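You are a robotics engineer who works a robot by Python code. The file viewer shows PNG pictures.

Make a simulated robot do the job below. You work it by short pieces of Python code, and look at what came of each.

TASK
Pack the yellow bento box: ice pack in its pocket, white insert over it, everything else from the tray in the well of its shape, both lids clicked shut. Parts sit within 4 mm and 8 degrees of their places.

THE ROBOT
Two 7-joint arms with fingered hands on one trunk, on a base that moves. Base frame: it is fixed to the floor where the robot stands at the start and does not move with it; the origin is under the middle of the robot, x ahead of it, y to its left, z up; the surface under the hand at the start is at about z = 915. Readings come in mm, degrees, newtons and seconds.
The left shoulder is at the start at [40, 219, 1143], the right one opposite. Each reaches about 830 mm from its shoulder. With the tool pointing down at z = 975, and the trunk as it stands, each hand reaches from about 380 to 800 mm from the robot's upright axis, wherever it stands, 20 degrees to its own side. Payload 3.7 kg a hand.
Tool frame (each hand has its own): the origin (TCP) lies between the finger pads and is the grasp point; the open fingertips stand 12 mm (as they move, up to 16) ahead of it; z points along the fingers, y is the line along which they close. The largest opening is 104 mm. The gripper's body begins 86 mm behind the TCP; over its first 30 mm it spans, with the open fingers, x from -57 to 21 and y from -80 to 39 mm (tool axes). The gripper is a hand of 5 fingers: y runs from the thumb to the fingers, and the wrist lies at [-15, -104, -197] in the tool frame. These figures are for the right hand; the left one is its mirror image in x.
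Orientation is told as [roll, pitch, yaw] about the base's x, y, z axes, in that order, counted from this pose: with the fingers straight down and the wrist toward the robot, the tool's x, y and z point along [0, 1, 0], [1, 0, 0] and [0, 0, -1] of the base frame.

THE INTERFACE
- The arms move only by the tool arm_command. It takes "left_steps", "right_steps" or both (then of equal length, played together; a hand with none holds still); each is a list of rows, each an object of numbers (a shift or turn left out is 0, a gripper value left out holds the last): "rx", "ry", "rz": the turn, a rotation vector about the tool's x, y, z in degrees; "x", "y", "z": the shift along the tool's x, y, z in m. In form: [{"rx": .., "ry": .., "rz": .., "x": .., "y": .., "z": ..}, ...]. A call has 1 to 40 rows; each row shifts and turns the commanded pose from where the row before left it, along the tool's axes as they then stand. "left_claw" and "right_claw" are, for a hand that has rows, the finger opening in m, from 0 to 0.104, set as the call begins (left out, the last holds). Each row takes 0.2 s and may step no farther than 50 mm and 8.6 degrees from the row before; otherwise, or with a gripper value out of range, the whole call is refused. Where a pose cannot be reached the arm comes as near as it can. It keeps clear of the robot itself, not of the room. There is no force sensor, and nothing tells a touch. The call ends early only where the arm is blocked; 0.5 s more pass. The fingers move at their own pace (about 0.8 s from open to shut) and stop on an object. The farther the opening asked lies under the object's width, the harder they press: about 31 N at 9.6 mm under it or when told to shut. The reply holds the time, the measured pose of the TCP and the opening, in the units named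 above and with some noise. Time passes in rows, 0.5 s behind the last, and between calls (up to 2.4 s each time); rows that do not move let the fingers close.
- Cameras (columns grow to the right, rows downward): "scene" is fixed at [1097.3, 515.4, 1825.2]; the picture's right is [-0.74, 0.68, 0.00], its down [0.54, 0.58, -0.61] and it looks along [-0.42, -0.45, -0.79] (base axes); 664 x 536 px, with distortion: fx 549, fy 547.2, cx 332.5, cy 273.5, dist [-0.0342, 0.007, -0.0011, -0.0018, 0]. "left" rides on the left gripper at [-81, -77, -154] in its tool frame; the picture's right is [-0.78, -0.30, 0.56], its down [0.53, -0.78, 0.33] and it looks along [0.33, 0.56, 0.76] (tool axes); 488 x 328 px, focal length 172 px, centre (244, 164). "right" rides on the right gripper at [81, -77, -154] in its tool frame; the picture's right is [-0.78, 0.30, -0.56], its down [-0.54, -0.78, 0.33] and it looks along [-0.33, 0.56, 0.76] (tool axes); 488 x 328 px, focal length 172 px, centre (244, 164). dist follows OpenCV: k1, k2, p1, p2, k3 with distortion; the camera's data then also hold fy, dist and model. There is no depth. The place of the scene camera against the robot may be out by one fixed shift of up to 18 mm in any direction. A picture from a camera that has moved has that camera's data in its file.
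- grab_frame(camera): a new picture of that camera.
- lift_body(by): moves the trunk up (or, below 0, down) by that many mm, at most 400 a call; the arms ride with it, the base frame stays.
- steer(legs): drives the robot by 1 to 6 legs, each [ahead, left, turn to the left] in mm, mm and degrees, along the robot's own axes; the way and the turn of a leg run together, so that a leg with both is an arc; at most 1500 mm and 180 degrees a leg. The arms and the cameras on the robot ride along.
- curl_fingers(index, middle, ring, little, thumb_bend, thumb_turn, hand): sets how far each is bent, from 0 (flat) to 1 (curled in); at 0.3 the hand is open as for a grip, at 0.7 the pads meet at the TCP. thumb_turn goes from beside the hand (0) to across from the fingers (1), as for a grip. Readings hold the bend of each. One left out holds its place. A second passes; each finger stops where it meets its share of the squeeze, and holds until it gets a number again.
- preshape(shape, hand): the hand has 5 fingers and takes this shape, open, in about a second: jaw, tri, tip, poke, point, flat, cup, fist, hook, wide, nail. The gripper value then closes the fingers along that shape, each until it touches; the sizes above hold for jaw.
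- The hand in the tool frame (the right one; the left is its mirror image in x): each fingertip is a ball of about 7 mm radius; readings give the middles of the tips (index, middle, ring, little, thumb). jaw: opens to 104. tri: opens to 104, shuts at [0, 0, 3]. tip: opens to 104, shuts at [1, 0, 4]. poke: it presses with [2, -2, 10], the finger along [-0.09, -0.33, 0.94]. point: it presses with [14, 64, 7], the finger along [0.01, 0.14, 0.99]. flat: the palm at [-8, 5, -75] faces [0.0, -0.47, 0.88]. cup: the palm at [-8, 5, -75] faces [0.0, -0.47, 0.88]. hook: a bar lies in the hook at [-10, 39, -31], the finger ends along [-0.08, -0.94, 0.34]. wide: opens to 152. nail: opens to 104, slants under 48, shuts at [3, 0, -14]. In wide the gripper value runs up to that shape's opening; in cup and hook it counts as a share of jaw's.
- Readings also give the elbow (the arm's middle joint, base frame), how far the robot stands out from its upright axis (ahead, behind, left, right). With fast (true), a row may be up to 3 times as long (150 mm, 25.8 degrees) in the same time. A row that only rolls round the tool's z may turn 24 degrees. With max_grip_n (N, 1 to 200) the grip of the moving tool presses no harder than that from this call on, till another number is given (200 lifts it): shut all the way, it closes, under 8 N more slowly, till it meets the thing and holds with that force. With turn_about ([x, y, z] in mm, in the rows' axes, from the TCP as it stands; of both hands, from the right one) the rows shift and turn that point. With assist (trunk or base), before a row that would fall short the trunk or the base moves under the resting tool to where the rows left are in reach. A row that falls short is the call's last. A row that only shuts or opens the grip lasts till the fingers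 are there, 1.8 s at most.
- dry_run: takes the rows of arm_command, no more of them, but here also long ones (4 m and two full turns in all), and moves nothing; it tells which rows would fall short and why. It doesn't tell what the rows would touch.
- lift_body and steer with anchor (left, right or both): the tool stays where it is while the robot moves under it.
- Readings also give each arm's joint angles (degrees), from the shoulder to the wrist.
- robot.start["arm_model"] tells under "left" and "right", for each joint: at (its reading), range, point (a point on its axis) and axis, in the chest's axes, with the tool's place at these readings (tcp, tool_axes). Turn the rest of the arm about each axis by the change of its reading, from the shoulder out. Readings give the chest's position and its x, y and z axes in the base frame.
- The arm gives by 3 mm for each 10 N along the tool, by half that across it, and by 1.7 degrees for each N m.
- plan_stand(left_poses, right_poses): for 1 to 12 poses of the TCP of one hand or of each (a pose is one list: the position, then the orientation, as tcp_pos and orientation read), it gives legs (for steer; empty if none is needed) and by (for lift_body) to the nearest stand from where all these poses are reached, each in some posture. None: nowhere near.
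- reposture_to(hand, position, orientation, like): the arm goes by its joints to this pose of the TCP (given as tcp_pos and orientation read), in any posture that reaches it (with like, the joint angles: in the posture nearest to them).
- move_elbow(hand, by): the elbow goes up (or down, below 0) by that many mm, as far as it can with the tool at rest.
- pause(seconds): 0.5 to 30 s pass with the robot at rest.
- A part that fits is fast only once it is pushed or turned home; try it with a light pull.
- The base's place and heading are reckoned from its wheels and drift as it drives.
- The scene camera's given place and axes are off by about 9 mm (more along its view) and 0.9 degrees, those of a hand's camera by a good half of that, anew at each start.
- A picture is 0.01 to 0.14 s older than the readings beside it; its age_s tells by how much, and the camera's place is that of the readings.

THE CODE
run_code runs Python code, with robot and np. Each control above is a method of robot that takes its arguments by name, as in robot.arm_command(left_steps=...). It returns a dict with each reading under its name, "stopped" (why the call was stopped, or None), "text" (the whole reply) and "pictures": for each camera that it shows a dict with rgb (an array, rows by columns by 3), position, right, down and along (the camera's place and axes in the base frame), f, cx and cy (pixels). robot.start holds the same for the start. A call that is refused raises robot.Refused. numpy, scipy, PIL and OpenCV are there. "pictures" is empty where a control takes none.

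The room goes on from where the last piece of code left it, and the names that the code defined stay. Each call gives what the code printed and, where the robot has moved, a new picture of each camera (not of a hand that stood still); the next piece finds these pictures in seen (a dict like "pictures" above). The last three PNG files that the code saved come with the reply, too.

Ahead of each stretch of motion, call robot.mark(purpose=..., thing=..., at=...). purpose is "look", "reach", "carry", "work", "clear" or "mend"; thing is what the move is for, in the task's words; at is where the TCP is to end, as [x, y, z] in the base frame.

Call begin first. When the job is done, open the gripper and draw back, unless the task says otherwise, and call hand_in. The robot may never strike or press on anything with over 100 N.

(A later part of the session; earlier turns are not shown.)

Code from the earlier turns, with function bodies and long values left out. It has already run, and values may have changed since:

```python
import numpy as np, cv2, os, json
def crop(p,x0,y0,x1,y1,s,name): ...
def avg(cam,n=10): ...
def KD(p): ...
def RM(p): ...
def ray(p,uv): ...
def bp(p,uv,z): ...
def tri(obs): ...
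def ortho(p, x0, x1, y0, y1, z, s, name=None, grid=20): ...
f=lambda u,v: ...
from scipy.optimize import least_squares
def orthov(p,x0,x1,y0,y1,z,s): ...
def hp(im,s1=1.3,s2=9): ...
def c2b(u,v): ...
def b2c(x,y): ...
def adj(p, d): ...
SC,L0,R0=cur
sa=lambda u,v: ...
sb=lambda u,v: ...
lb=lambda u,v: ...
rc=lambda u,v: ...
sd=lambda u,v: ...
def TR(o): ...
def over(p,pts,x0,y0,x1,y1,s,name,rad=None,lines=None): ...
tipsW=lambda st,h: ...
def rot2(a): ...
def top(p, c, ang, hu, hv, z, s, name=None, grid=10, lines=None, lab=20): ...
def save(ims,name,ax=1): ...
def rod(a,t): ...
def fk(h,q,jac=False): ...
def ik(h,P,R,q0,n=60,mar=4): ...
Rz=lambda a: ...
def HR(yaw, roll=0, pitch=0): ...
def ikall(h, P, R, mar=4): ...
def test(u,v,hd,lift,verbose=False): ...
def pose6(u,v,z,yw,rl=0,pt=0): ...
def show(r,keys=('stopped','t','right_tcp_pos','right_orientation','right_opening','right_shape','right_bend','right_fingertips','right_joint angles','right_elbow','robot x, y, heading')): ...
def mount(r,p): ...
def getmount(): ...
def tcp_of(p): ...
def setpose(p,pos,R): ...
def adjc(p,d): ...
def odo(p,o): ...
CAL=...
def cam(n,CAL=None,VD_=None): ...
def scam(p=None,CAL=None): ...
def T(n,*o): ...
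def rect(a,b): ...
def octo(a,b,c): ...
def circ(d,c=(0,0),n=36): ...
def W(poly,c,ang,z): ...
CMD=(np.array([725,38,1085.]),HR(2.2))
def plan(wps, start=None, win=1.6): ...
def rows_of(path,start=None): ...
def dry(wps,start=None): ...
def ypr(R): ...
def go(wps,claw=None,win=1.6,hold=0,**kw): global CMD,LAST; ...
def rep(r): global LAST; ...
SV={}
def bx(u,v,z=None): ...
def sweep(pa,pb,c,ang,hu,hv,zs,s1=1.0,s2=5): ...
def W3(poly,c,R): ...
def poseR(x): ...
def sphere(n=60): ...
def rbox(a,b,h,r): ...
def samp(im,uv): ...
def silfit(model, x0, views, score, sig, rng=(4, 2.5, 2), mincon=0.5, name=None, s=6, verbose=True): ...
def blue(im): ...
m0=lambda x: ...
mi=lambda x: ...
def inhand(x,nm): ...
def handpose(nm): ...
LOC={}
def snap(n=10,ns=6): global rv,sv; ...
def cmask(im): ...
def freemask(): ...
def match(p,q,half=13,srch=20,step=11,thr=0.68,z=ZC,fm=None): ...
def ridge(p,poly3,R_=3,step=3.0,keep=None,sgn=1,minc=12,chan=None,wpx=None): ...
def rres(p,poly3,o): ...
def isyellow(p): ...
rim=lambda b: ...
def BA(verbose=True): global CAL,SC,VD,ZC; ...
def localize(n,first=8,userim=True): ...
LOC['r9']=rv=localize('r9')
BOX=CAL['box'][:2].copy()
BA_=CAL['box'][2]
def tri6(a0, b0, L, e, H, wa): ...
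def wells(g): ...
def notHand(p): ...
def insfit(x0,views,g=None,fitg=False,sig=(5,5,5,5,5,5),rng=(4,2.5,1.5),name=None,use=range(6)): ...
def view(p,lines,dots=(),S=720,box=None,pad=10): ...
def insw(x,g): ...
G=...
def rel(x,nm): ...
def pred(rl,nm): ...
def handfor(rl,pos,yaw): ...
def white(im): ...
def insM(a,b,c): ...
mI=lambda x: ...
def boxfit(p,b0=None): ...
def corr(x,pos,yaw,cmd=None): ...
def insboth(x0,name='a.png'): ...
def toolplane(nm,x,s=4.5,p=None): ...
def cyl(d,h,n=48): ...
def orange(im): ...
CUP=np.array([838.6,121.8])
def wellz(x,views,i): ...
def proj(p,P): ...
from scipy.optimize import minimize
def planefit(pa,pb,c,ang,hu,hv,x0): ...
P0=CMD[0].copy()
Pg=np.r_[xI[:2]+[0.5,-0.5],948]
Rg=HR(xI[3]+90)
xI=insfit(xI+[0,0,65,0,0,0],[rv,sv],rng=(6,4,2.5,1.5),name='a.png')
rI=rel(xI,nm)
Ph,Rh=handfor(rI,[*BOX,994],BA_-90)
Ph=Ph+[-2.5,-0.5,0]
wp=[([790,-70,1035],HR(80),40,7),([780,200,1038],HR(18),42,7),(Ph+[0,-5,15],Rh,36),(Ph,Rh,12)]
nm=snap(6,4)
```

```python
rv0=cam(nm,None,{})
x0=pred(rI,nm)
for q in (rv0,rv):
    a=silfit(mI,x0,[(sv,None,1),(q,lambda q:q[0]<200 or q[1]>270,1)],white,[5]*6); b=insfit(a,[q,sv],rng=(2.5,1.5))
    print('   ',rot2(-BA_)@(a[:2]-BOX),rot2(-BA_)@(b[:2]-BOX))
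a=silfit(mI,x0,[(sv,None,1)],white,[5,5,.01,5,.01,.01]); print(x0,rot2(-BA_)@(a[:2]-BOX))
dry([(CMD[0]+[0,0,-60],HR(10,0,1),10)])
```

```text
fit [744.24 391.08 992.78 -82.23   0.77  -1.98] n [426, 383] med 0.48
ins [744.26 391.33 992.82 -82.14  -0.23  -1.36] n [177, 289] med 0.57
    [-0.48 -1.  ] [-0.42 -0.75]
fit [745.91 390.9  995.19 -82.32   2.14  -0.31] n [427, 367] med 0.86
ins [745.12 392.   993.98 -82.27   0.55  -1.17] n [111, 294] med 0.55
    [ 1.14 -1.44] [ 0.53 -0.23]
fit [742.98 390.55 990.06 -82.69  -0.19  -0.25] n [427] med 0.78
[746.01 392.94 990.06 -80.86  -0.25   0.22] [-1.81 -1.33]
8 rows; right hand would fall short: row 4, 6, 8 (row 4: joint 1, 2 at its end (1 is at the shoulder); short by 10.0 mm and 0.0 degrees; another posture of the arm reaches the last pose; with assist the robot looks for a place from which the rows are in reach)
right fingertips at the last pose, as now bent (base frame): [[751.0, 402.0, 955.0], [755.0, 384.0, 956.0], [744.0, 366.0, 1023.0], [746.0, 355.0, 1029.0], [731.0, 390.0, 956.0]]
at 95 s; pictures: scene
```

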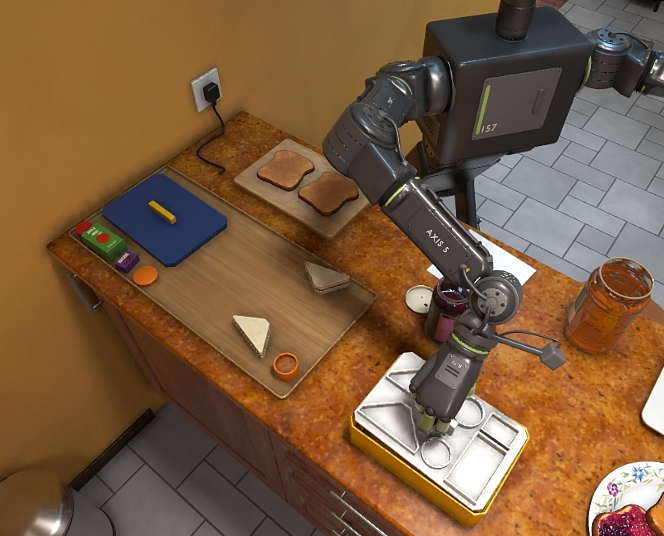

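```python
xm=np.r_[bx(-0.3,-0.8),992.5,BA_-90-1.25,0,-1.0]
P1,R1=corr(xm,[*BOX,992.5],BA_-90); print(P1-CMD[0],ypr(R1))
dry([(P1,R1,5,2)])
go([(P1,R1,5,2)],win=1); nm=snap(6,4)
for q in (cam(nm,None,{}),rv):
    a=silfit(mI,np.r_[BOX,993,BA_-90,0,0],[(sv,None,1),(q,lambda q:q[0]<200 or q[1]>270,1)],white,[5]*6); b=insfit(a,[q,sv],rng=(2.5,1.5))
    print('   ',rot2(-BA_)@(a[:2]-BOX),rot2(-BA_)@(b[:2]-BOX))
```

```text
[0.23 0.38 0.  ] [ 9.9  -0.67  1.04]
3 rows; every row is in reach
right fingertips at the last pose, as now bent (base frame): [[752.0, 403.0, 1015.0], [755.0, 385.0, 1015.0], [745.0, 366.0, 1083.0], [747.0, 354.0, 1089.0], [731.0, 391.0, 1016.0]]
t 95.2 tcp [ 746.4  392.6 1016.5] err [ 1.09  0.46 -3.13] ypr [10.1 -0.6  0.9] rot err [-0.09  0.13  0.2 ] open 9.3
  q [-64.2, 145.4, 47.1, 76.5, 77.7, -68.5, 96.0] elbow [629.2, 73.9, 1308.2] 
  bend [0.7, 0.7, 1.0, 1.0, 0.63, 1.0] tips [[8.4, 6.7, 5.1], [-9.2, 6.7, 2.4], [-25.4, -5.6, -65.0], [-36.9, -5.0, -71.5], [1.1, -14.4, 1.8]]
r32 tex 34 0.24 rim 45 0.49 d [ 0.14 -2.4   2.8  -0.25 -0.14 -0.03]
r32 tcp in map [ 748.72  393.67 1016.97] err [ 3.41  1.53 -2.66] rot [-0.12  0.37  0.12]
fit [743.12 392.52 991.73 -80.73   0.44  -1.22] n [428, 381] med 0.73
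ins [743.56 392.38 991.76 -80.64   0.05  -0.4 ] n [165, 280] med 0.44
    [-1.36  0.6 ] [-0.95  0.4 ]
fit [745.39 392.08 995.2  -81.01   1.74   0.04] n [428, 367] med 0.58
ins [745.06 393.08 993.98 -80.84   0.8   -0.09] n [147, 283] med 0.68
    [ 0.81 -0.19] [0.64 0.84]
at 95 s; pictures: scene
```

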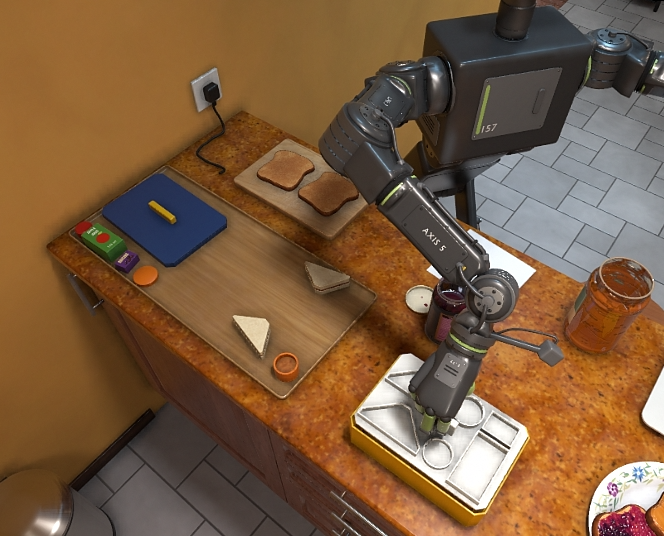

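```python
r=robot.lift_body(by=-17); CMD=(CMD[0]+[0,0,-17],CMD[1]); rep(r); print(r['stopped'],r['chest position'])
nm=snap(6,4)
xr=insfit(np.r_[BOX,975,BA_-90,0,0],[rv,sv],rng=(4,2.5,1.5),name='a.png'); print('  in box',rot2(-BA_)@(xr[:2]-BOX),xr[3]+90-BA_); boxfit(sv);
```

```text
t 96.1 tcp [ 746.3  393.2 1002.5] err [ 0.99  1.06 -0.13] ypr [10.1 -0.6  0.9] rot err [-0.09  0.13  0.2 ] open 9.7
  q [-64.5, 145.3, 47.5, 76.6, 77.4, -68.7, 96.1] elbow [628.3, 73.1, 1289.2] 
  bend [0.7, 0.7, 1.0, 1.0, 0.63, 1.0] tips [[7.9, 6.0, 3.0], [-9.2, 6.7, 2.4], [-25.4, -5.6, -65.0], [-36.9, -5.0, -71.5], [-0.2, -15.6, 1.7]]
None [153.2, 4.3, 1183.1]
r33 tex 38 0.24 rim 174 0.18 d [ 0.53 -3.37 -0.02 -0.18 -0.19 -0.15]
r33 tcp in map [ 748.32  393.68 1001.39] err [ 3.01  1.53 -1.24] rot [-0.16  0.35  0.19]
ins [744.16 392.32 976.4  -80.35   1.2   -0.33] n [202, 332] med 0.53
  in box [-0.37  0.24] 0.5825442748647518
box [745.06 392.01   8.96] moved [ 0.51 -0.13 -0.11] 188
at 96 s; pictures: scene, right, left, a.png
```

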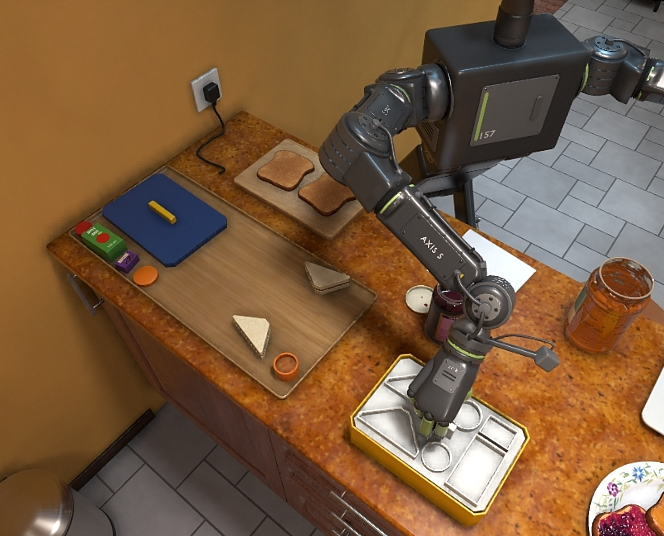

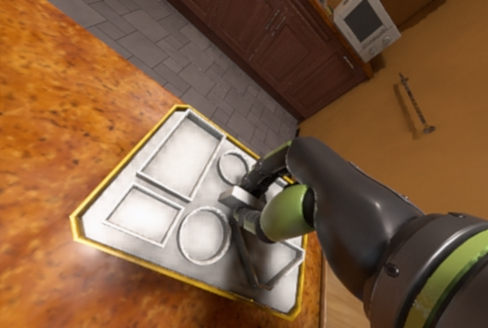

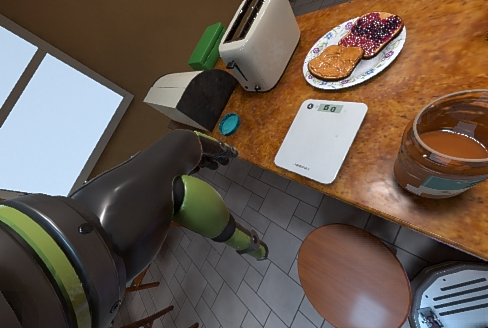

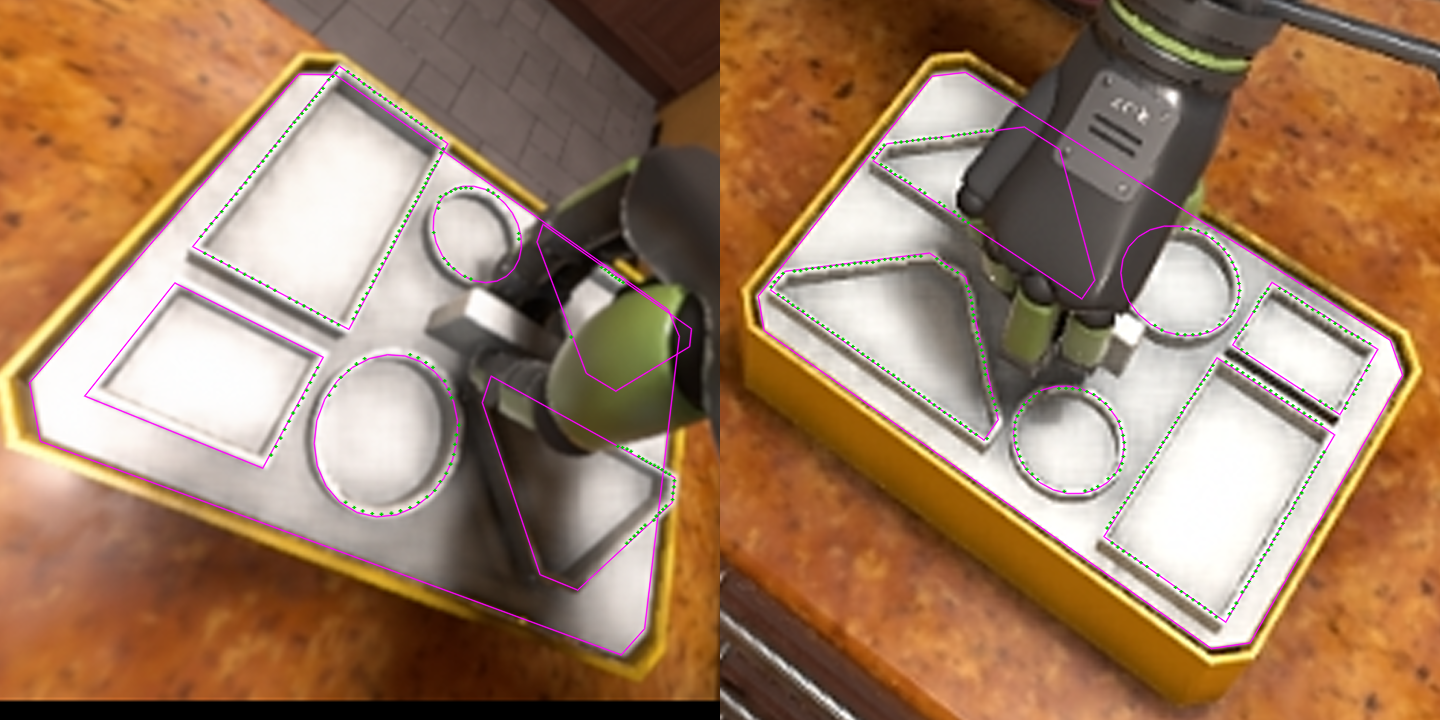

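```python
d=ray(SC,[(446.6,110),(522,150)]); o=SC['position']
for k in range(2):
    t=(100-o[0])/d[k,0]; print('chest bottom corner at start',o+t*d[k])
r=robot.lift_body(by=-39); CMD=(CMD[0]+[0,0,-39],CMD[1]); rep(r); print(r['stopped'],r['chest position'])
nm=snap(8,6)
xr=insfit(np.r_[BOX,939,BA_-90,0,0],[rv,sv],rng=(4,2.5,1.5),name='a.png'); print('  in box',rot2(-BA_)@(xr[:2]-BOX),xr[3]+90-BA_); boxfit(sv);
```

```text
chest bottom corner at start [ 100.   -130.32  988.64]
chest bottom corner at start [100.    92.89 995.6 ]
t 97.2 tcp [746.1 392.5 962.4] err [ 0.79  0.36 -1.23] ypr [10.  -0.7  0.9] rot err [0.01 0.15 0.1 ] open 9.9
  q [-65.0, 145.2, 48.2, 76.3, 77.0, -69.0, 96.0] elbow [628.1, 75.5, 1248.2] 
  bend [0.7, 0.7, 1.0, 1.0, 0.63, 1.0] tips [[7.9, 6.0, 3.0], [-9.2, 6.7, 2.4], [-25.4, -5.6, -65.0], [-36.9, -5.0, -71.5], [-0.2, -15.6, 1.7]]
None [153.0, 2.3, 1146.9]
r34 tex 19 0.27 rim 129 0.07 d [-0.81 -2.32  0.06 -0.16 -0.07 -0.08]
r34 tcp in map [747.72 394.17 963.08] err [ 2.41  2.02 -0.55] rot [-0.12  0.28  0.14]
ins [743.84 392.68 937.97 -80.96  -0.88  -0.08] n [241, 237] med 0.4
  in box [-0.63  0.64] -0.03539028732335936
box [744.95 391.95   9.06] moved [ 0.39 -0.19 -0.01] 192
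at 97 s; pictures: scene, right, left, a.png
```

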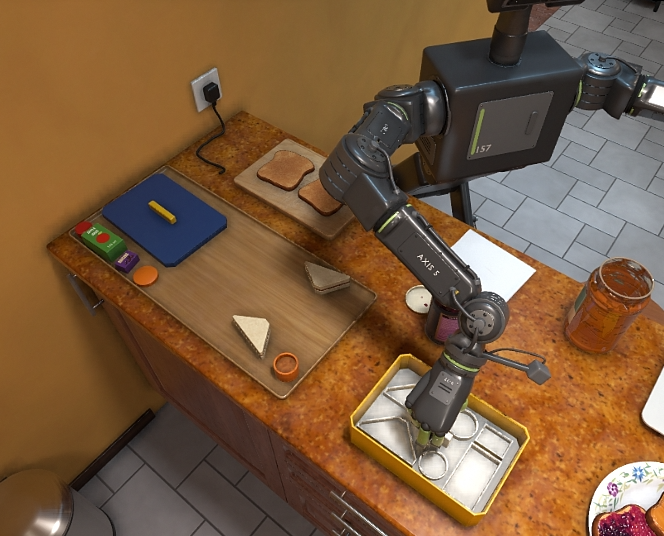

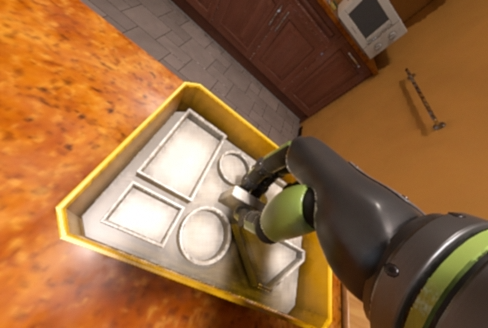

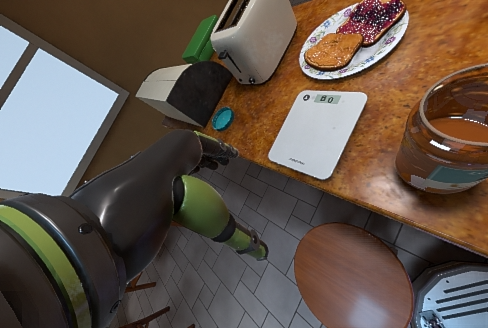

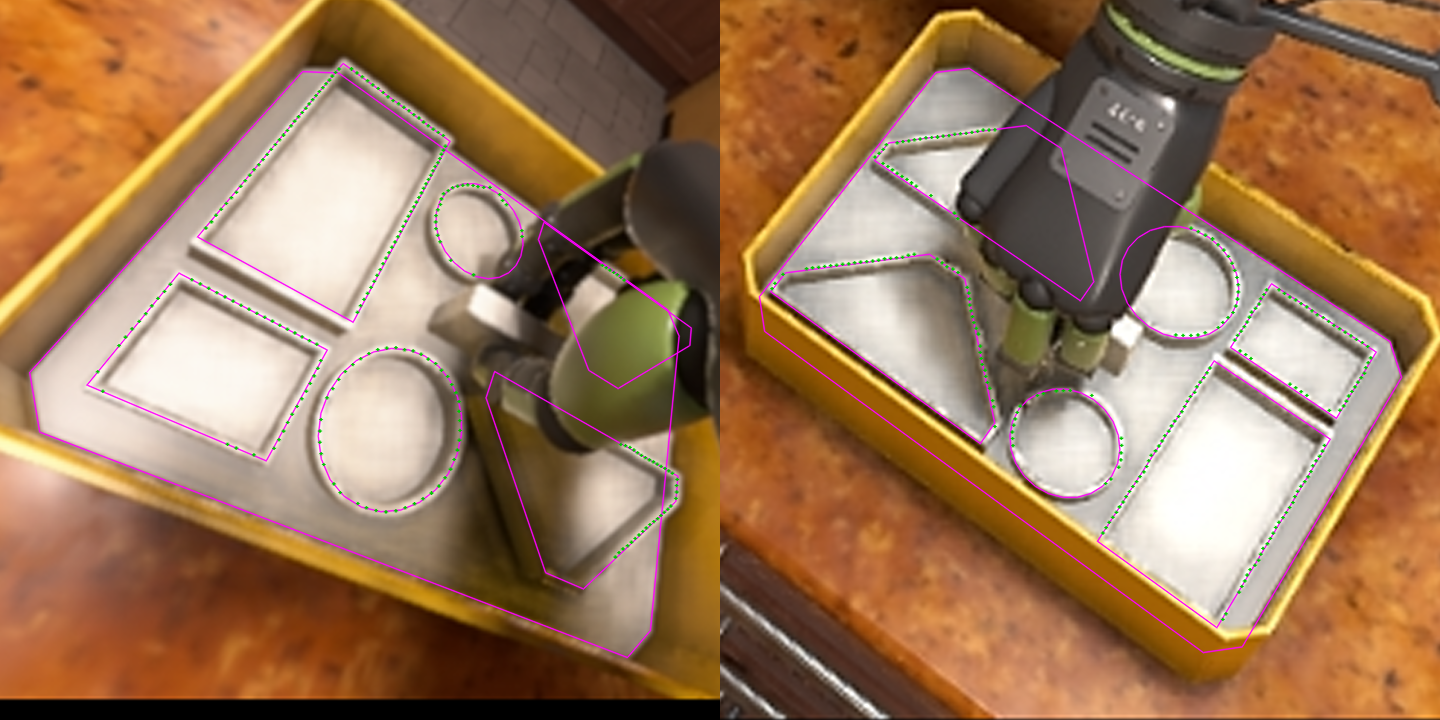

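```python
robot.mark(purpose='clear',thing='white insert',at=[745,392,1018])
go([],claw=40,hold=1)
r=robot.lift_body(by=56); CMD=(CMD[0]+[0,0,56],CMD[1]); rep(r); print(r['stopped'],r['chest position'])
nm=snap(8,8)
XI=insfit(np.r_[BOX,938,BA_-90,0,0],[rv,sv],rng=(4,2.5,1.5),name='a.png'); print('  in box',rot2(-BA_)@(XI[:2]-BOX),XI[3]+90-BA_); boxfit(sv)
def dryl(wps):
    # whole way in few long rows
    rows=rows_of([(np.array(w[0],float),w[1]) for w in wps]); r=robot.dry_run(right_steps=rows); print(r['text'].split('\n')[0])
w1=[([*(CUP+[-8,30]),1015],HR(72),44),([*CUP,975],HR(75),25),([*CUP,943.5],HR(75),15)]
w2=[([*CUP,1020],HR(75),30),(bx(-42,23,1020),HR(79),44),(bx(-42,23,962),HR(79),20)]
dryl(w1); dryl(w1+w2); dry(w1+w2)
```

```text
t 98.7 tcp [746.  392.3 962.2] err [ 0.69  0.16 -1.43] ypr [10.2 -0.5  0.9] rot err [-0.19  0.11  0.3 ] open 46.2
  q [-65.0, 145.1, 48.1, 76.4, 76.9, -68.9, 95.8] elbow [634.0, 75.9, 1250.9] 
  bend [0.55, 0.55, 0.95, 0.97, 0.51, 1.0] tips [[7.4, 26.7, 3.3], [-9.9, 26.2, 4.4], [-25.0, -6.3, -56.3], [-36.3, -7.3, -62.7], [-1.2, -36.3, 2.6]]
t 100.1 tcp [ 745.1  392.5 1017.9] err [-0.21  0.36 -1.73] ypr [10.1 -0.6  0.9] rot err [-0.09  0.13  0.2 ] open 39.3
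  q [-64.2, 145.3, 47.7, 76.5, 77.6, -69.1, 95.8] elbow [626.1, 75.3, 1302.6] 
  bend [0.55, 0.55, 0.95, 0.96, 0.56, 1.0] tips [[7.4, 26.7, 3.3], [-9.9, 26.2, 4.4], [-25.1, -7.3, -55.6], [-36.1, -8.4, -62.4], [-0.2, -27.8, 2.8]]
None [153.0, 4.4, 1197.2]
r35 tex 50 0.25 rim 174 0.29 d [ 1.8  -2.35  1.94 -0.15 -0.48 -0.06]
r35 tcp in map [ 748.02  393.33 1017.99] err [ 2.71  1.19 -1.64] rot [0.04 0.47 0.27]
ins [742.85 393.73 938.47 -80.84   0.89   0.18] n [224, 282] med 0.62
  in box [-1.43  1.83] 0.08675947384882221
box [744.65 392.8    8.91] moved [ 0.09  0.65 -0.16] 193
every row is in reach
every row is in reach
27 rows; every row is in reach
right fingertips at the last pose, as now bent (base frame): [[698.0, 437.0, 956.0], [714.0, 434.0, 956.0], [724.0, 397.0, 1015.0], [734.0, 394.0, 1022.0], [695.0, 381.0, 957.0]]
at 100 s; pictures: scene, right, left, a.png
```

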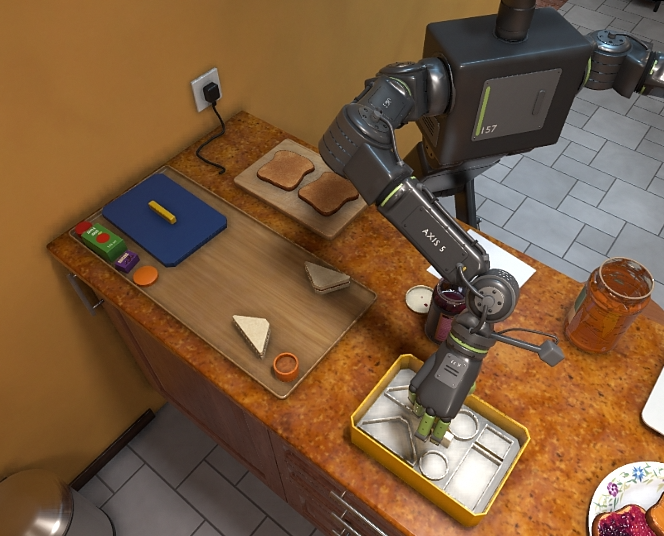

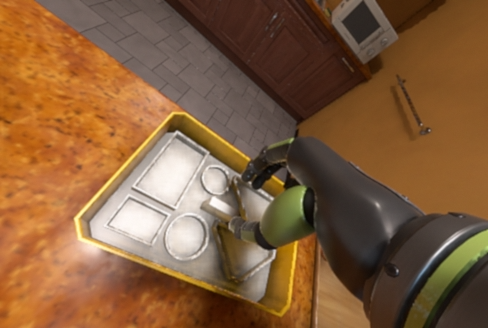

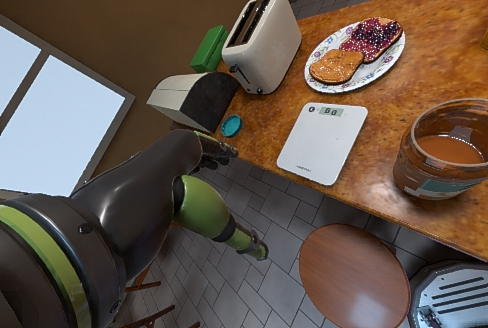

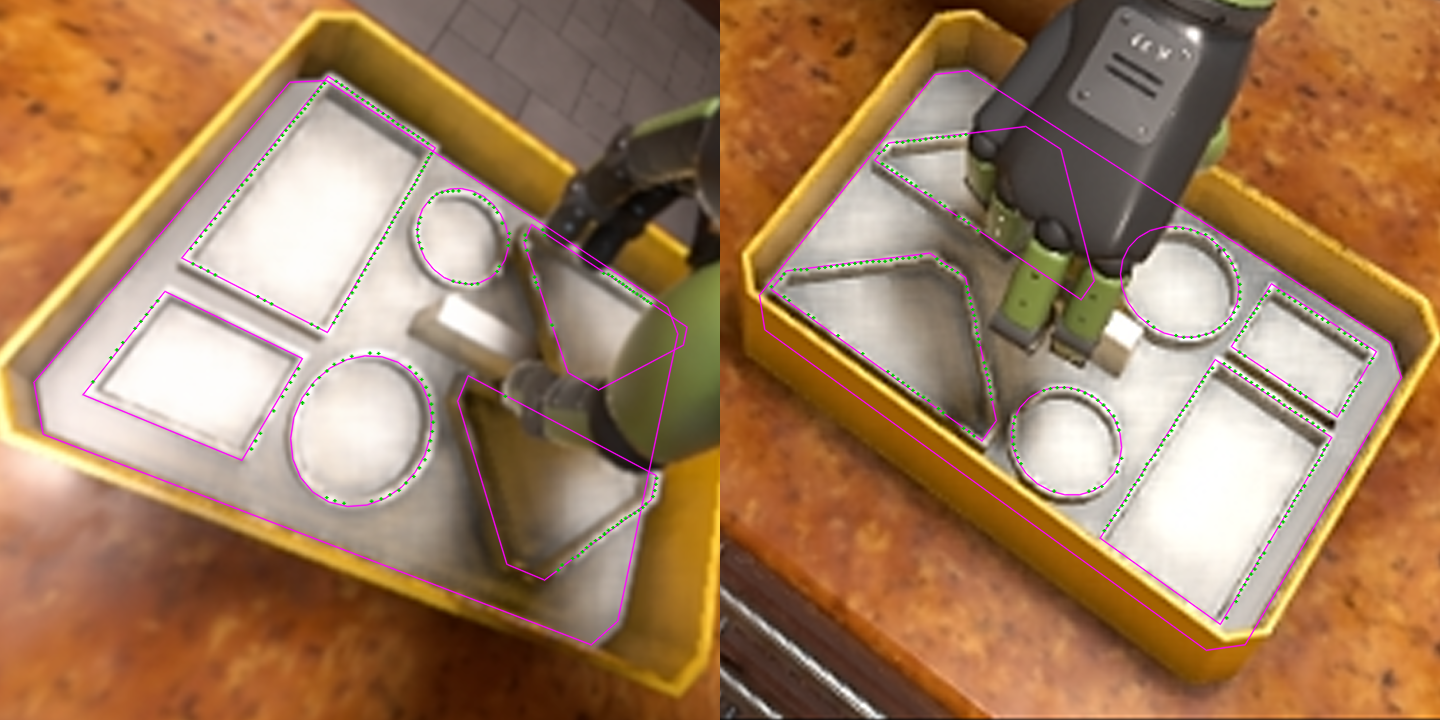

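```python
robot.mark(purpose='reach',thing='sauce cup',at=[*CUP,943])
go(w1[:2],claw=60); nm=snap(6,10); err=handpose(nm)[0]-CMD[0]
b=boxfit(sv); CAL['box']=b; BOX=b[:2].copy(); BA_=b[2]
XI=insfit(XI,[sv,rv],rng=(3,2,1.5),sig=(5,5,1,5,.01,.01)); print('  in box',rot2(-BA_)@(XI[:2]-BOX),XI[3]+90-BA_); SBOX=sv; RBOX=rv
top(sv,BOX,BA_,95,135,950,4.5,'b.png');
over(rv,tipsW(LAST,'right'),120,80,340,300,4.5,'a.png',7,lines=[W(circ(44),CUP,0,949.5)]);
```

```text
t 103.5 tcp [839.2 122.6 972.7] err [ 0.6  0.8 -2.3] ypr [75.  -0.1  0.2] rot err [0.22 0.04 0.  ] open 58.7
  q [-36.1, 83.9, 36.7, 87.5, 98.9, -55.2, -23.3] elbow [644.1, -215.9, 1175.1] 
  bend [0.47, 0.47, 0.95, 0.96, 0.48, 1.0] tips [[8.1, 37.1, 3.7], [-9.0, 37.2, 3.8], [-25.1, -7.3, -55.6], [-36.1, -8.4, -62.4], [0.7, -38.1, 2.6]]
r36 tex 163 0.13 rim 96 0.11 d [ 1.74  0.74 -0.83 -0.01 -0.09 -0.01]
r36 tcp in map [839.61 122.26 973.5 ] err [ 1.01  0.46 -1.5 ] rot [0.04 0.08 0.01]
box [744.52 392.78   8.96] moved [-0.04  0.64 -0.11] 226
ins [742.59 394.15 938.83 -80.96   0.89   0.18] n [342, 120] med 0.57
  in box [-1.7   1.66] 0.07772947765142035
at 104 s; pictures: scene, right, b.png, a.png
```

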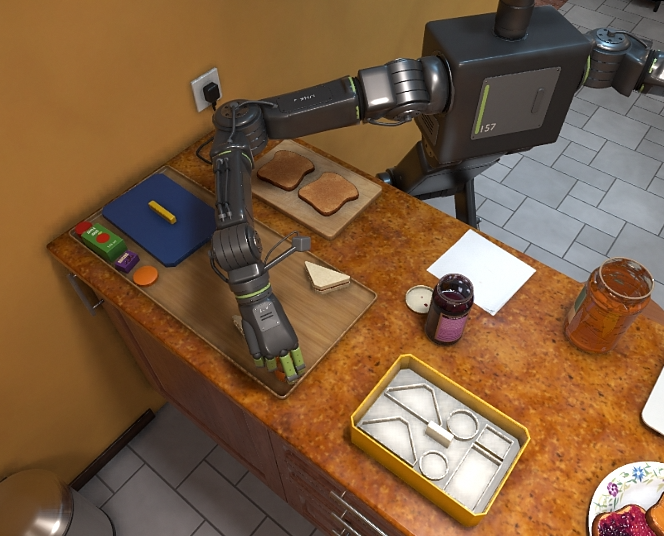

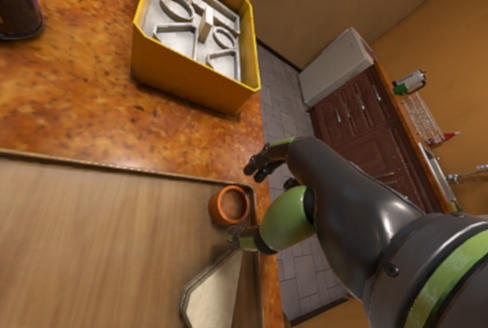

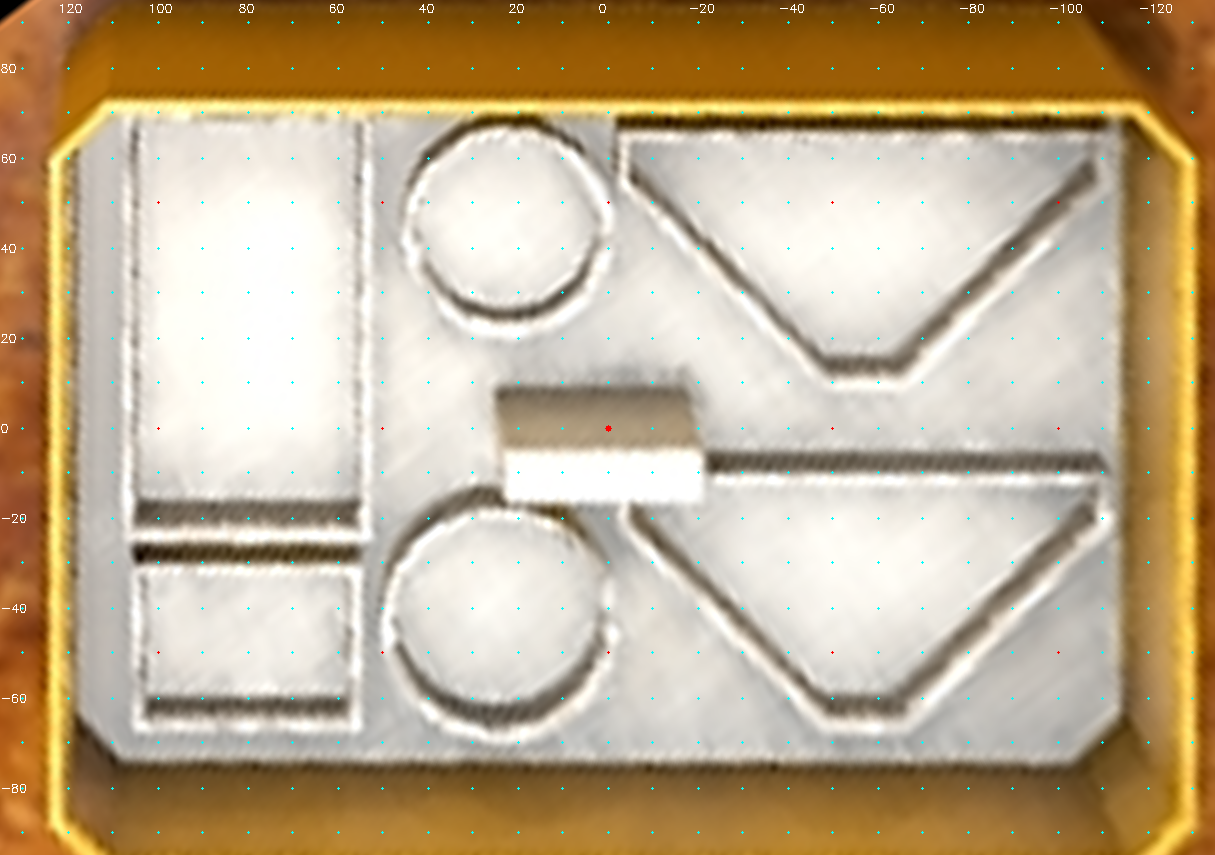

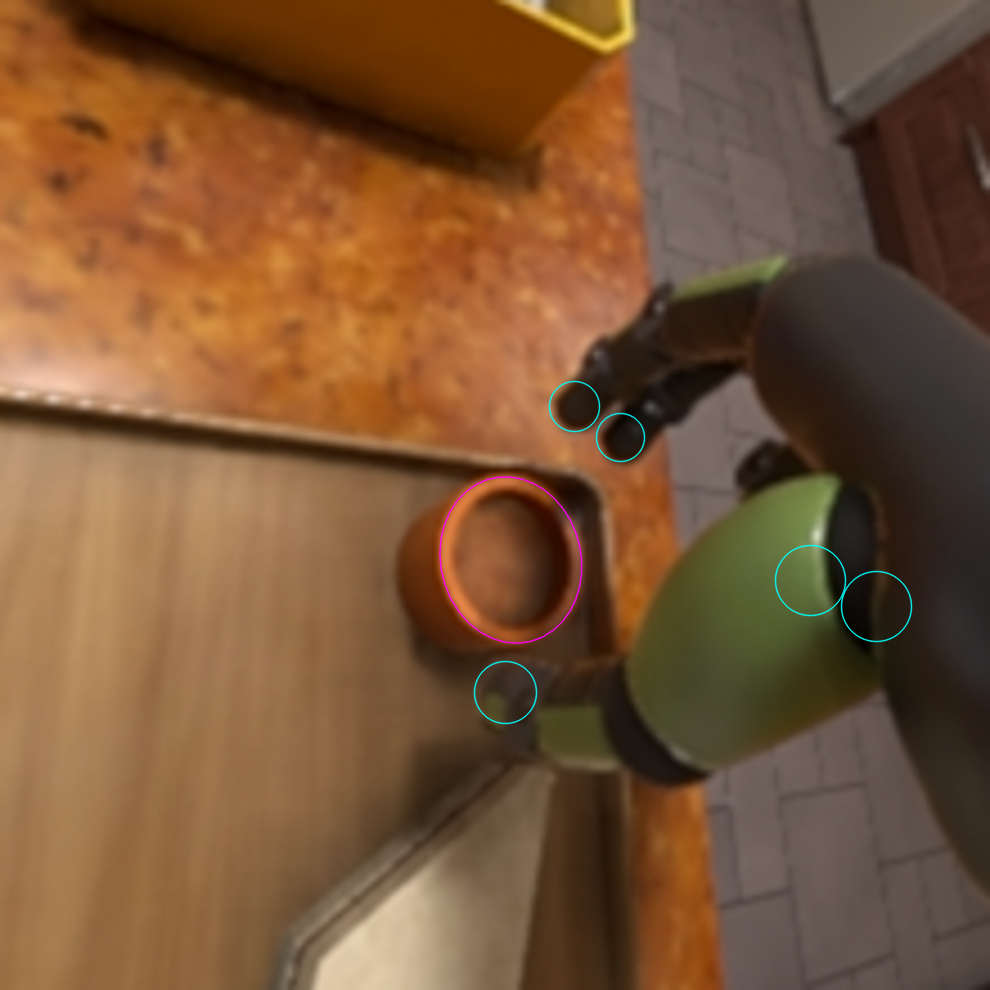

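```python
Pg=np.r_[CUP-err[:2]*0.7,944.3]; Rg=HR(75)
go([(Pg,Rg,13)])
go([],claw=0,hold=1,max_grip_n=9)
robot.mark(purpose='carry',thing='sauce cup',at=list(bx(-44,24,963)))
go([(Pg+[0,0,30],Rg,16)]); nm=snap(6,4)
def ringfit(views,x0,d,sig=(5,5,5),rng=(3,2,1.5),minc=8,chan=None,fitd=False,keep=None):
    x=np.r_[x0,d].astype(float); mk=lambda y:W(circ(y[3] if fitd else d,n=32),y[:2],0,y[2])
    for R_ in rng:
        obs=[ridge(p,mk(x),R_=R_,minc=minc,step=2,chan=chan,keep=None if keep is None else keep(p)) for p in views]
        s=least_squares(lambda y:np.concatenate([rres(p,mk(y),o)/.4 for p,o in zip(views,obs)]+[(y[:3]-x0)/np.array(sig),[(y[3]-d)/3]]),x,loss='cauchy'); x=s.x
    print('ring',x,[len(o) for o in obs],np.median(np.abs(s.fun)).round(2)); return x,[view(p,[mk(x)],[o[:,4:6]],S=500,pad=14) for p,o in zip(views,obs)]
red=lambda im:im[...,0]
xc0,_=ringfit([SBOX,cam('r3'),cam('r6'),LOC['r36'],LOC['r22']],np.r_[CUP,949.5],40,chan=red,fitd=True)
P,R=handpose(nm)
xc,ims=ringfit([rv],P+[0,0,6],xc0[3],chan=red,sig=(4,4,1)); save(ims,'a.png'); print('in hand',R.T@(xc[:3]-P))
w2=[([*CUP,1020],HR(75),30),(bx(-43,24,1020),HR(79),44),(bx(-43,24,982),HR(79),20),(bx(-43,24,962),HR(79),20)]
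dry(w2)
```

```text
t 104.6 tcp [838.3 122.  943. ] err [ 0.41  0.52 -1.3 ] ypr [75.1 -0.1  0.2] rot err [0.22 0.05 0.1 ] open 58.7
  q [-37.2, 84.1, 32.0, 86.9, 100.6, -49.7, -25.3] elbow [644.3, -215.2, 1173.4] 
  bend [0.47, 0.47, 0.95, 0.96, 0.48, 1.0] tips [[8.1, 37.1, 3.7], [-9.0, 37.2, 3.8], [-25.1, -7.3, -55.6], [-36.1, -8.4, -62.4], [0.7, -38.1, 2.6]]
t 105.9 tcp [838.  121.9 943.1] err [ 0.11  0.42 -1.2 ] ypr [75.1 -0.1  0.2] rot err [0.22 0.05 0.1 ] open 36.9
  q [-37.2, 84.0, 32.0, 86.9, 100.5, -49.7, -25.3] elbow [644.3, -215.2, 1173.4] 
  bend [0.55, 0.57, 0.96, 0.96, 0.55, 1.0] tips [[9.1, 25.4, 5.1], [-8.9, 24.1, 4.3], [-25.1, -6.8, -56.3], [-36.1, -8.4, -62.4], [-0.7, -28.0, 3.1]]
t 107.2 tcp [839.1 122.  973.7] err [ 1.21  0.52 -0.6 ] ypr [75.  -0.1  0.2] rot err [0.22 0.04 0.  ] open 36.9
  q [-34.9, 83.2, 36.3, 87.7, 98.2, -56.1, -23.3] elbow [644.7, -214.3, 1168.7] 
  bend [0.56, 0.57, 1.0, 1.0, 0.55, 1.0] tips [[9.1, 25.4, 5.1], [-8.9, 24.1, 4.3], [-24.7, -5.8, -65.2], [-36.9, -5.8, -71.1], [0.4, -26.8, 3.6]]
r37 tex 165 0.12 rim 96 0.14 d [ 0.44  1.07 -1.42 -0.03 -0.1  -0.1 ]
r37 tcp in map [839.35 120.43 974.52] err [ 1.45 -1.05  0.22] rot [0.05 0.08 0.02]
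ring [839.   122.   948.95  41.15] [20, 64, 64, 64, 64] 0.18
ring [838.61 121.14 980.74  41.15] [41] 0.21
in hand [ 0.9   0.5  -6.21]
14 rows; every row is in reach
right fingertips at the last pose, as now bent (base frame): [[695.0, 438.0, 957.0], [713.0, 432.0, 957.0], [723.0, 400.0, 1026.0], [734.0, 397.0, 1031.0], [694.0, 384.0, 958.0]]
at 107 s; pictures: scene, right, a.png
```

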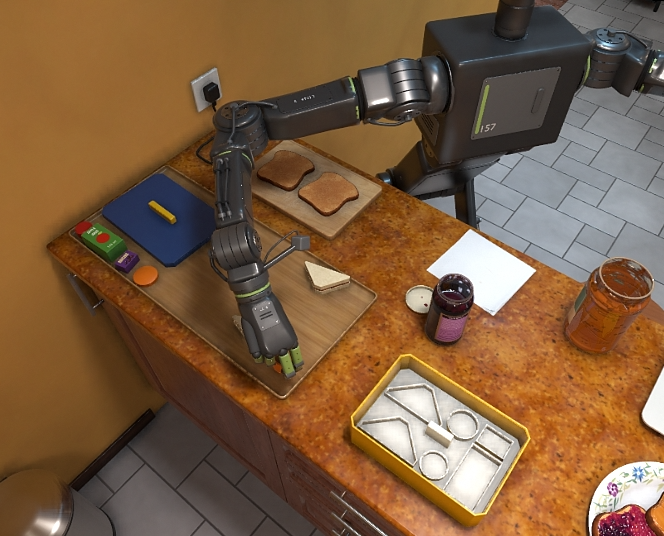

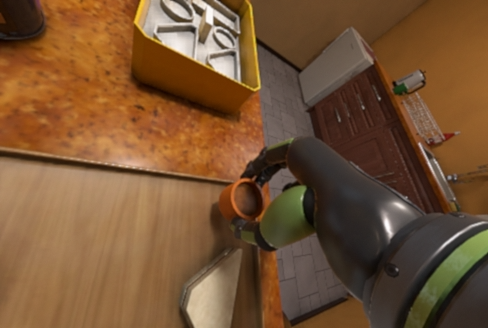

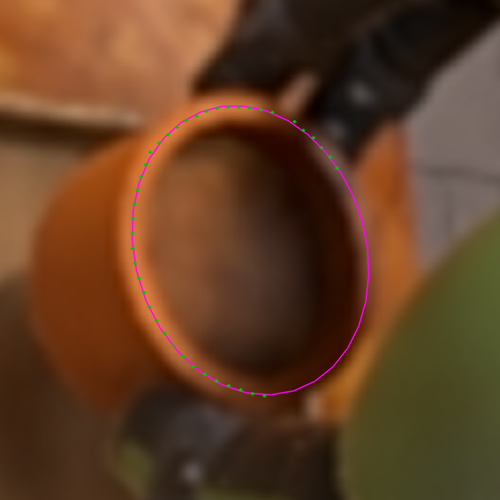

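```python
def wellw(i,x=None): return insw(XI if x is None else x,G)[i]
wc,_=ringfit([SBOX,LOC['r35'],LOC['r34']],wellw(3)[:-1].mean(0),50,keep=notHand); 
Rp=HR(79); Pp=np.r_[wc[:2]-(Rp@[0.9,0.5,0])[:2],980]+[-1.5,-0.5,0]
go([([*CUP,1015],HR(75),30),([780,280,1025],HR(77),44),(Pp+[0,0,40],Rp,40),(Pp,Rp,18)]); nm=snap(8,4)
P,R=handpose(nm)
xc,ims=ringfit([rv],P+R@[0.9,0.5,-6.2],41.15,chan=red,sig=(4,4,.5)); print('in hand',R.T@(xc[:3]-P))
wc2,im2=ringfit([rv],np.r_[wc[:2],950.3],50,keep=notHand,sig=(4,4,.3)); print('cup - well',rot2(-BA_)@(xc[:2]-wc2[:2]),rot2(-BA_)@(xc[:2]-wc[:2]))
over(rv,None,120,100,340,300,5,'a.png',lines=[W(circ(41.15),xc,0,xc[2]),W(circ(44),xc,0,xc[2]-30.5),W(circ(50),wc2,0,950.3)]+insw(XI,G)[:3]+insw(XI,G)[4:]);
```

```text
ring [698.29 409.18 951.23  50.  ] [51, 57, 59] 0.57
t 110.3 tcp [697.7 410.6 978.6] err [ 0.12  2.58 -1.4 ] ypr [78.7 -0.1 -0.1] rot err [-0.08  0.12 -0.3 ] open 35.7
  q [-63.2, 137.6, 40.0, 80.0, 109.2, -28.3, 11.9] elbow [649.5, 35.6, 1296.0] 
  bend [0.56, 0.57, 1.0, 1.0, 0.56, 1.0] tips [[7.5, 26.4, 4.0], [-8.9, 24.1, 4.3], [-24.6, -4.0, -66.9], [-37.5, -6.6, -70.8], [0.4, -26.8, 3.6]]
r38 tex 321 0.11 rim 108 0.16 d [ 0.03  1.51  0.76 -0.11 -0.06  0.01]
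r38 tcp in map [699.2  410.06 979.96] err [ 1.62  2.04 -0.04] rot [-0.08  0.17 -0.26]
ring [694.92 407.21 993.58  41.15] [50] 0.88
in hand [  3.68  -3.66 -13.61]
ring [698.39 410.32 950.31  50.  ] [14] 0.32
cup - well [-3.91 -2.53] [-3.64 -1.42]
at 110 s; pictures: scene, right, a.png
```

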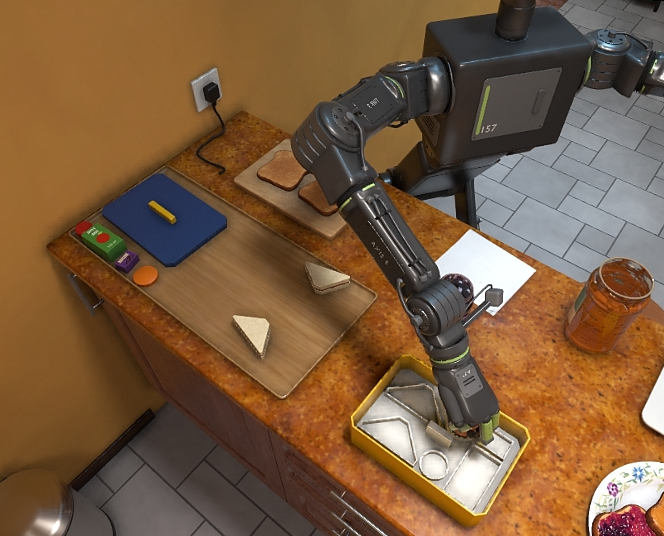

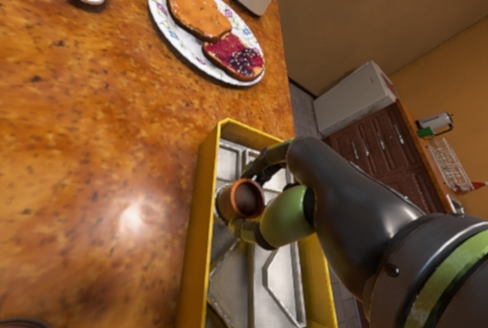

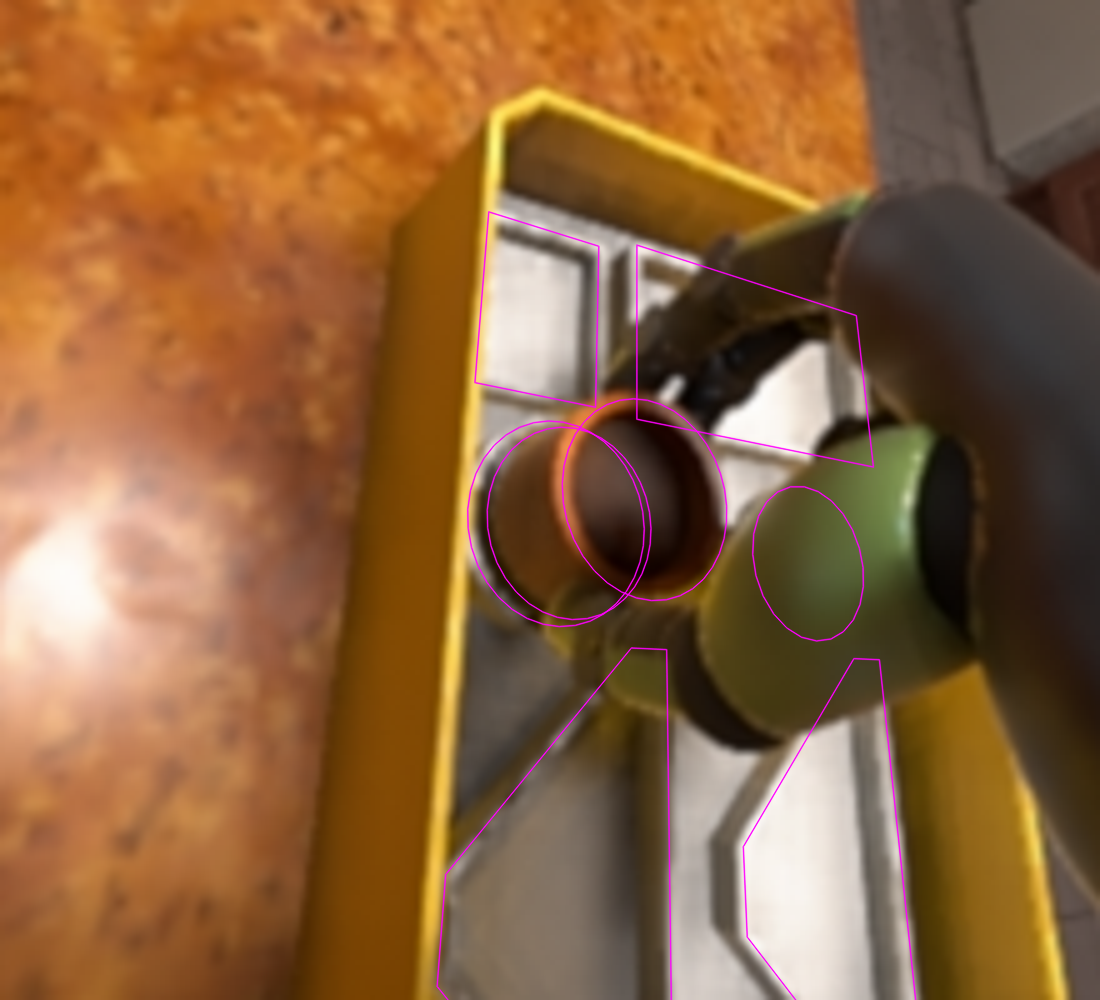

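```python
rob=lambda r:np.sign(r)*np.sqrt(np.log1p(r*r))
def ringfit(views,x0,d,sig=(5,5,5),rng=(3,2,1.5),minc=8,chan=None,fitd=False,keep=None):
    x=np.r_[x0,d].astype(float); mk=lambda y:W(circ(y[3] if fitd else d,n=32),y[:2],0,y[2])
    for R_ in rng:
        obs=[ridge(p,mk(x),R_=R_,minc=minc,step=2,chan=chan,keep=None if keep is None else keep(p)) for p in views]
        s=least_squares(lambda y:np.concatenate([rob(rres(p,mk(y),o)/.4) for p,o in zip(views,obs)]+[(y[:3]-x0)/np.array(sig),[(y[3]-d)/3]]),x); x=s.x
    print('ring',x,[len(o) for o in obs],np.median(np.abs(s.fun)).round(2)); return x,[view(p,[mk(x)],[o[:,4:6]],S=500,pad=14) for p,o in zip(views,obs)]
xc,ims=ringfit([rv],P+R@[0.9,0.5,-6.2],41.15,chan=red,sig=(4,4,.05)); print('in hand',R.T@(xc[:3]-P))
print('cup - well',rot2(-BA_)@(xc[:2]-wc2[:2]),rot2(-BA_)@(xc[:2]-wc[:2]))
A=[]
for n in ('r37','r38'):
    P_,R_=handpose(n); c=P_+R_@[0.9,0.5,-6.2]
    A.append(over(LOC[n],None,200,160,290,245,8,None,lines=[W(circ(41.15),c,0,c[2]),W(circ(44),c,0,c[2]-30.5)]))
save(A,'a.png')
```

```text
ring [698.49 410.66 986.16  41.15] [37] 0.16
in hand [ 0.83  0.43 -6.2 ]
cup - well [0.16 0.32] [0.42 1.43]
at 110 s; pictures: a.png
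```

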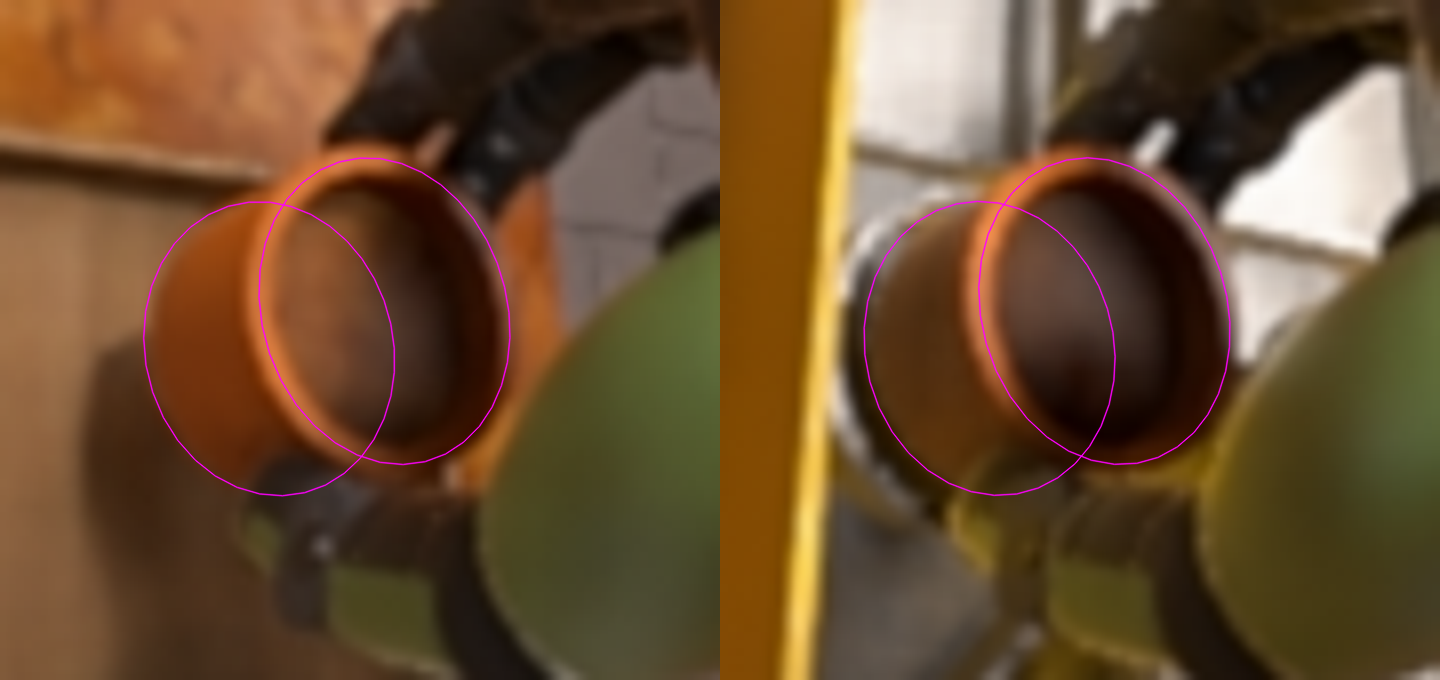

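```python
P1=CMD[0]+np.r_[rot2(BA_)@[-0.3,-0.8],0]
wp=[(P1+[0,0,-3],CMD[1],5),([P1[0],P1[1],962.3],CMD[1],6)]
dry(wp); go(wp,win=1); nm=snap(8,4)
P,R=handpose(nm)
xc,ims=ringfit([rv],P+R@[0.9,0.5,-6.2],41.15,chan=red,sig=(4,4,.05)); print('in hand',R.T@(xc[:3]-P),'cup - well',rot2(-BA_)@(xc[:2]-wc[:2]))
over(rv,None,170,130,320,270,6,'a.png',lines=[W(circ(41.15),xc,0,xc[2]),W(circ(50),wc,0,950.3)]);
```

```text
5 rows; every row is in reach
right fingertips at the last pose, as now bent (base frame): [[696.0, 435.0, 957.0], [712.0, 430.0, 957.0], [722.0, 399.0, 1027.0], [734.0, 395.0, 1032.0], [693.0, 381.0, 958.0]]
t 111.7 tcp [698.4 408.8 963.7] err [0.99 1.62 1.4 ] ypr [78.7 -0.1  0.2] rot err [ 0.22  0.06 -0.3 ] open 35.7
  q [-64.7, 137.7, 39.1, 80.3, 107.9, -25.8, 13.1] elbow [648.9, 38.3, 1288.4] 
  bend [0.56, 0.57, 1.0, 1.0, 0.56, 1.0] tips [[7.5, 26.4, 4.0], [-8.9, 24.1, 4.3], [-24.6, -4.0, -66.9], [-37.5, -6.6, -70.8], [0.4, -26.8, 3.6]]
r39 tex 293 0.12 rim 96 0.15 d [ 0.17  0.2   1.16 -0.05 -0.05  0.02]
r39 tcp in map [699.04 407.54 963.53] err [1.63 0.36 1.23] rot [ 0.12  0.13 -0.3 ]
ring [699.29 408.33 969.74  41.15] [35] 0.13
in hand [-0.07  0.84 -6.2 ] cup - well [ 0.85 -0.99]
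at 112 s; pictures: scene, right, a.png
```

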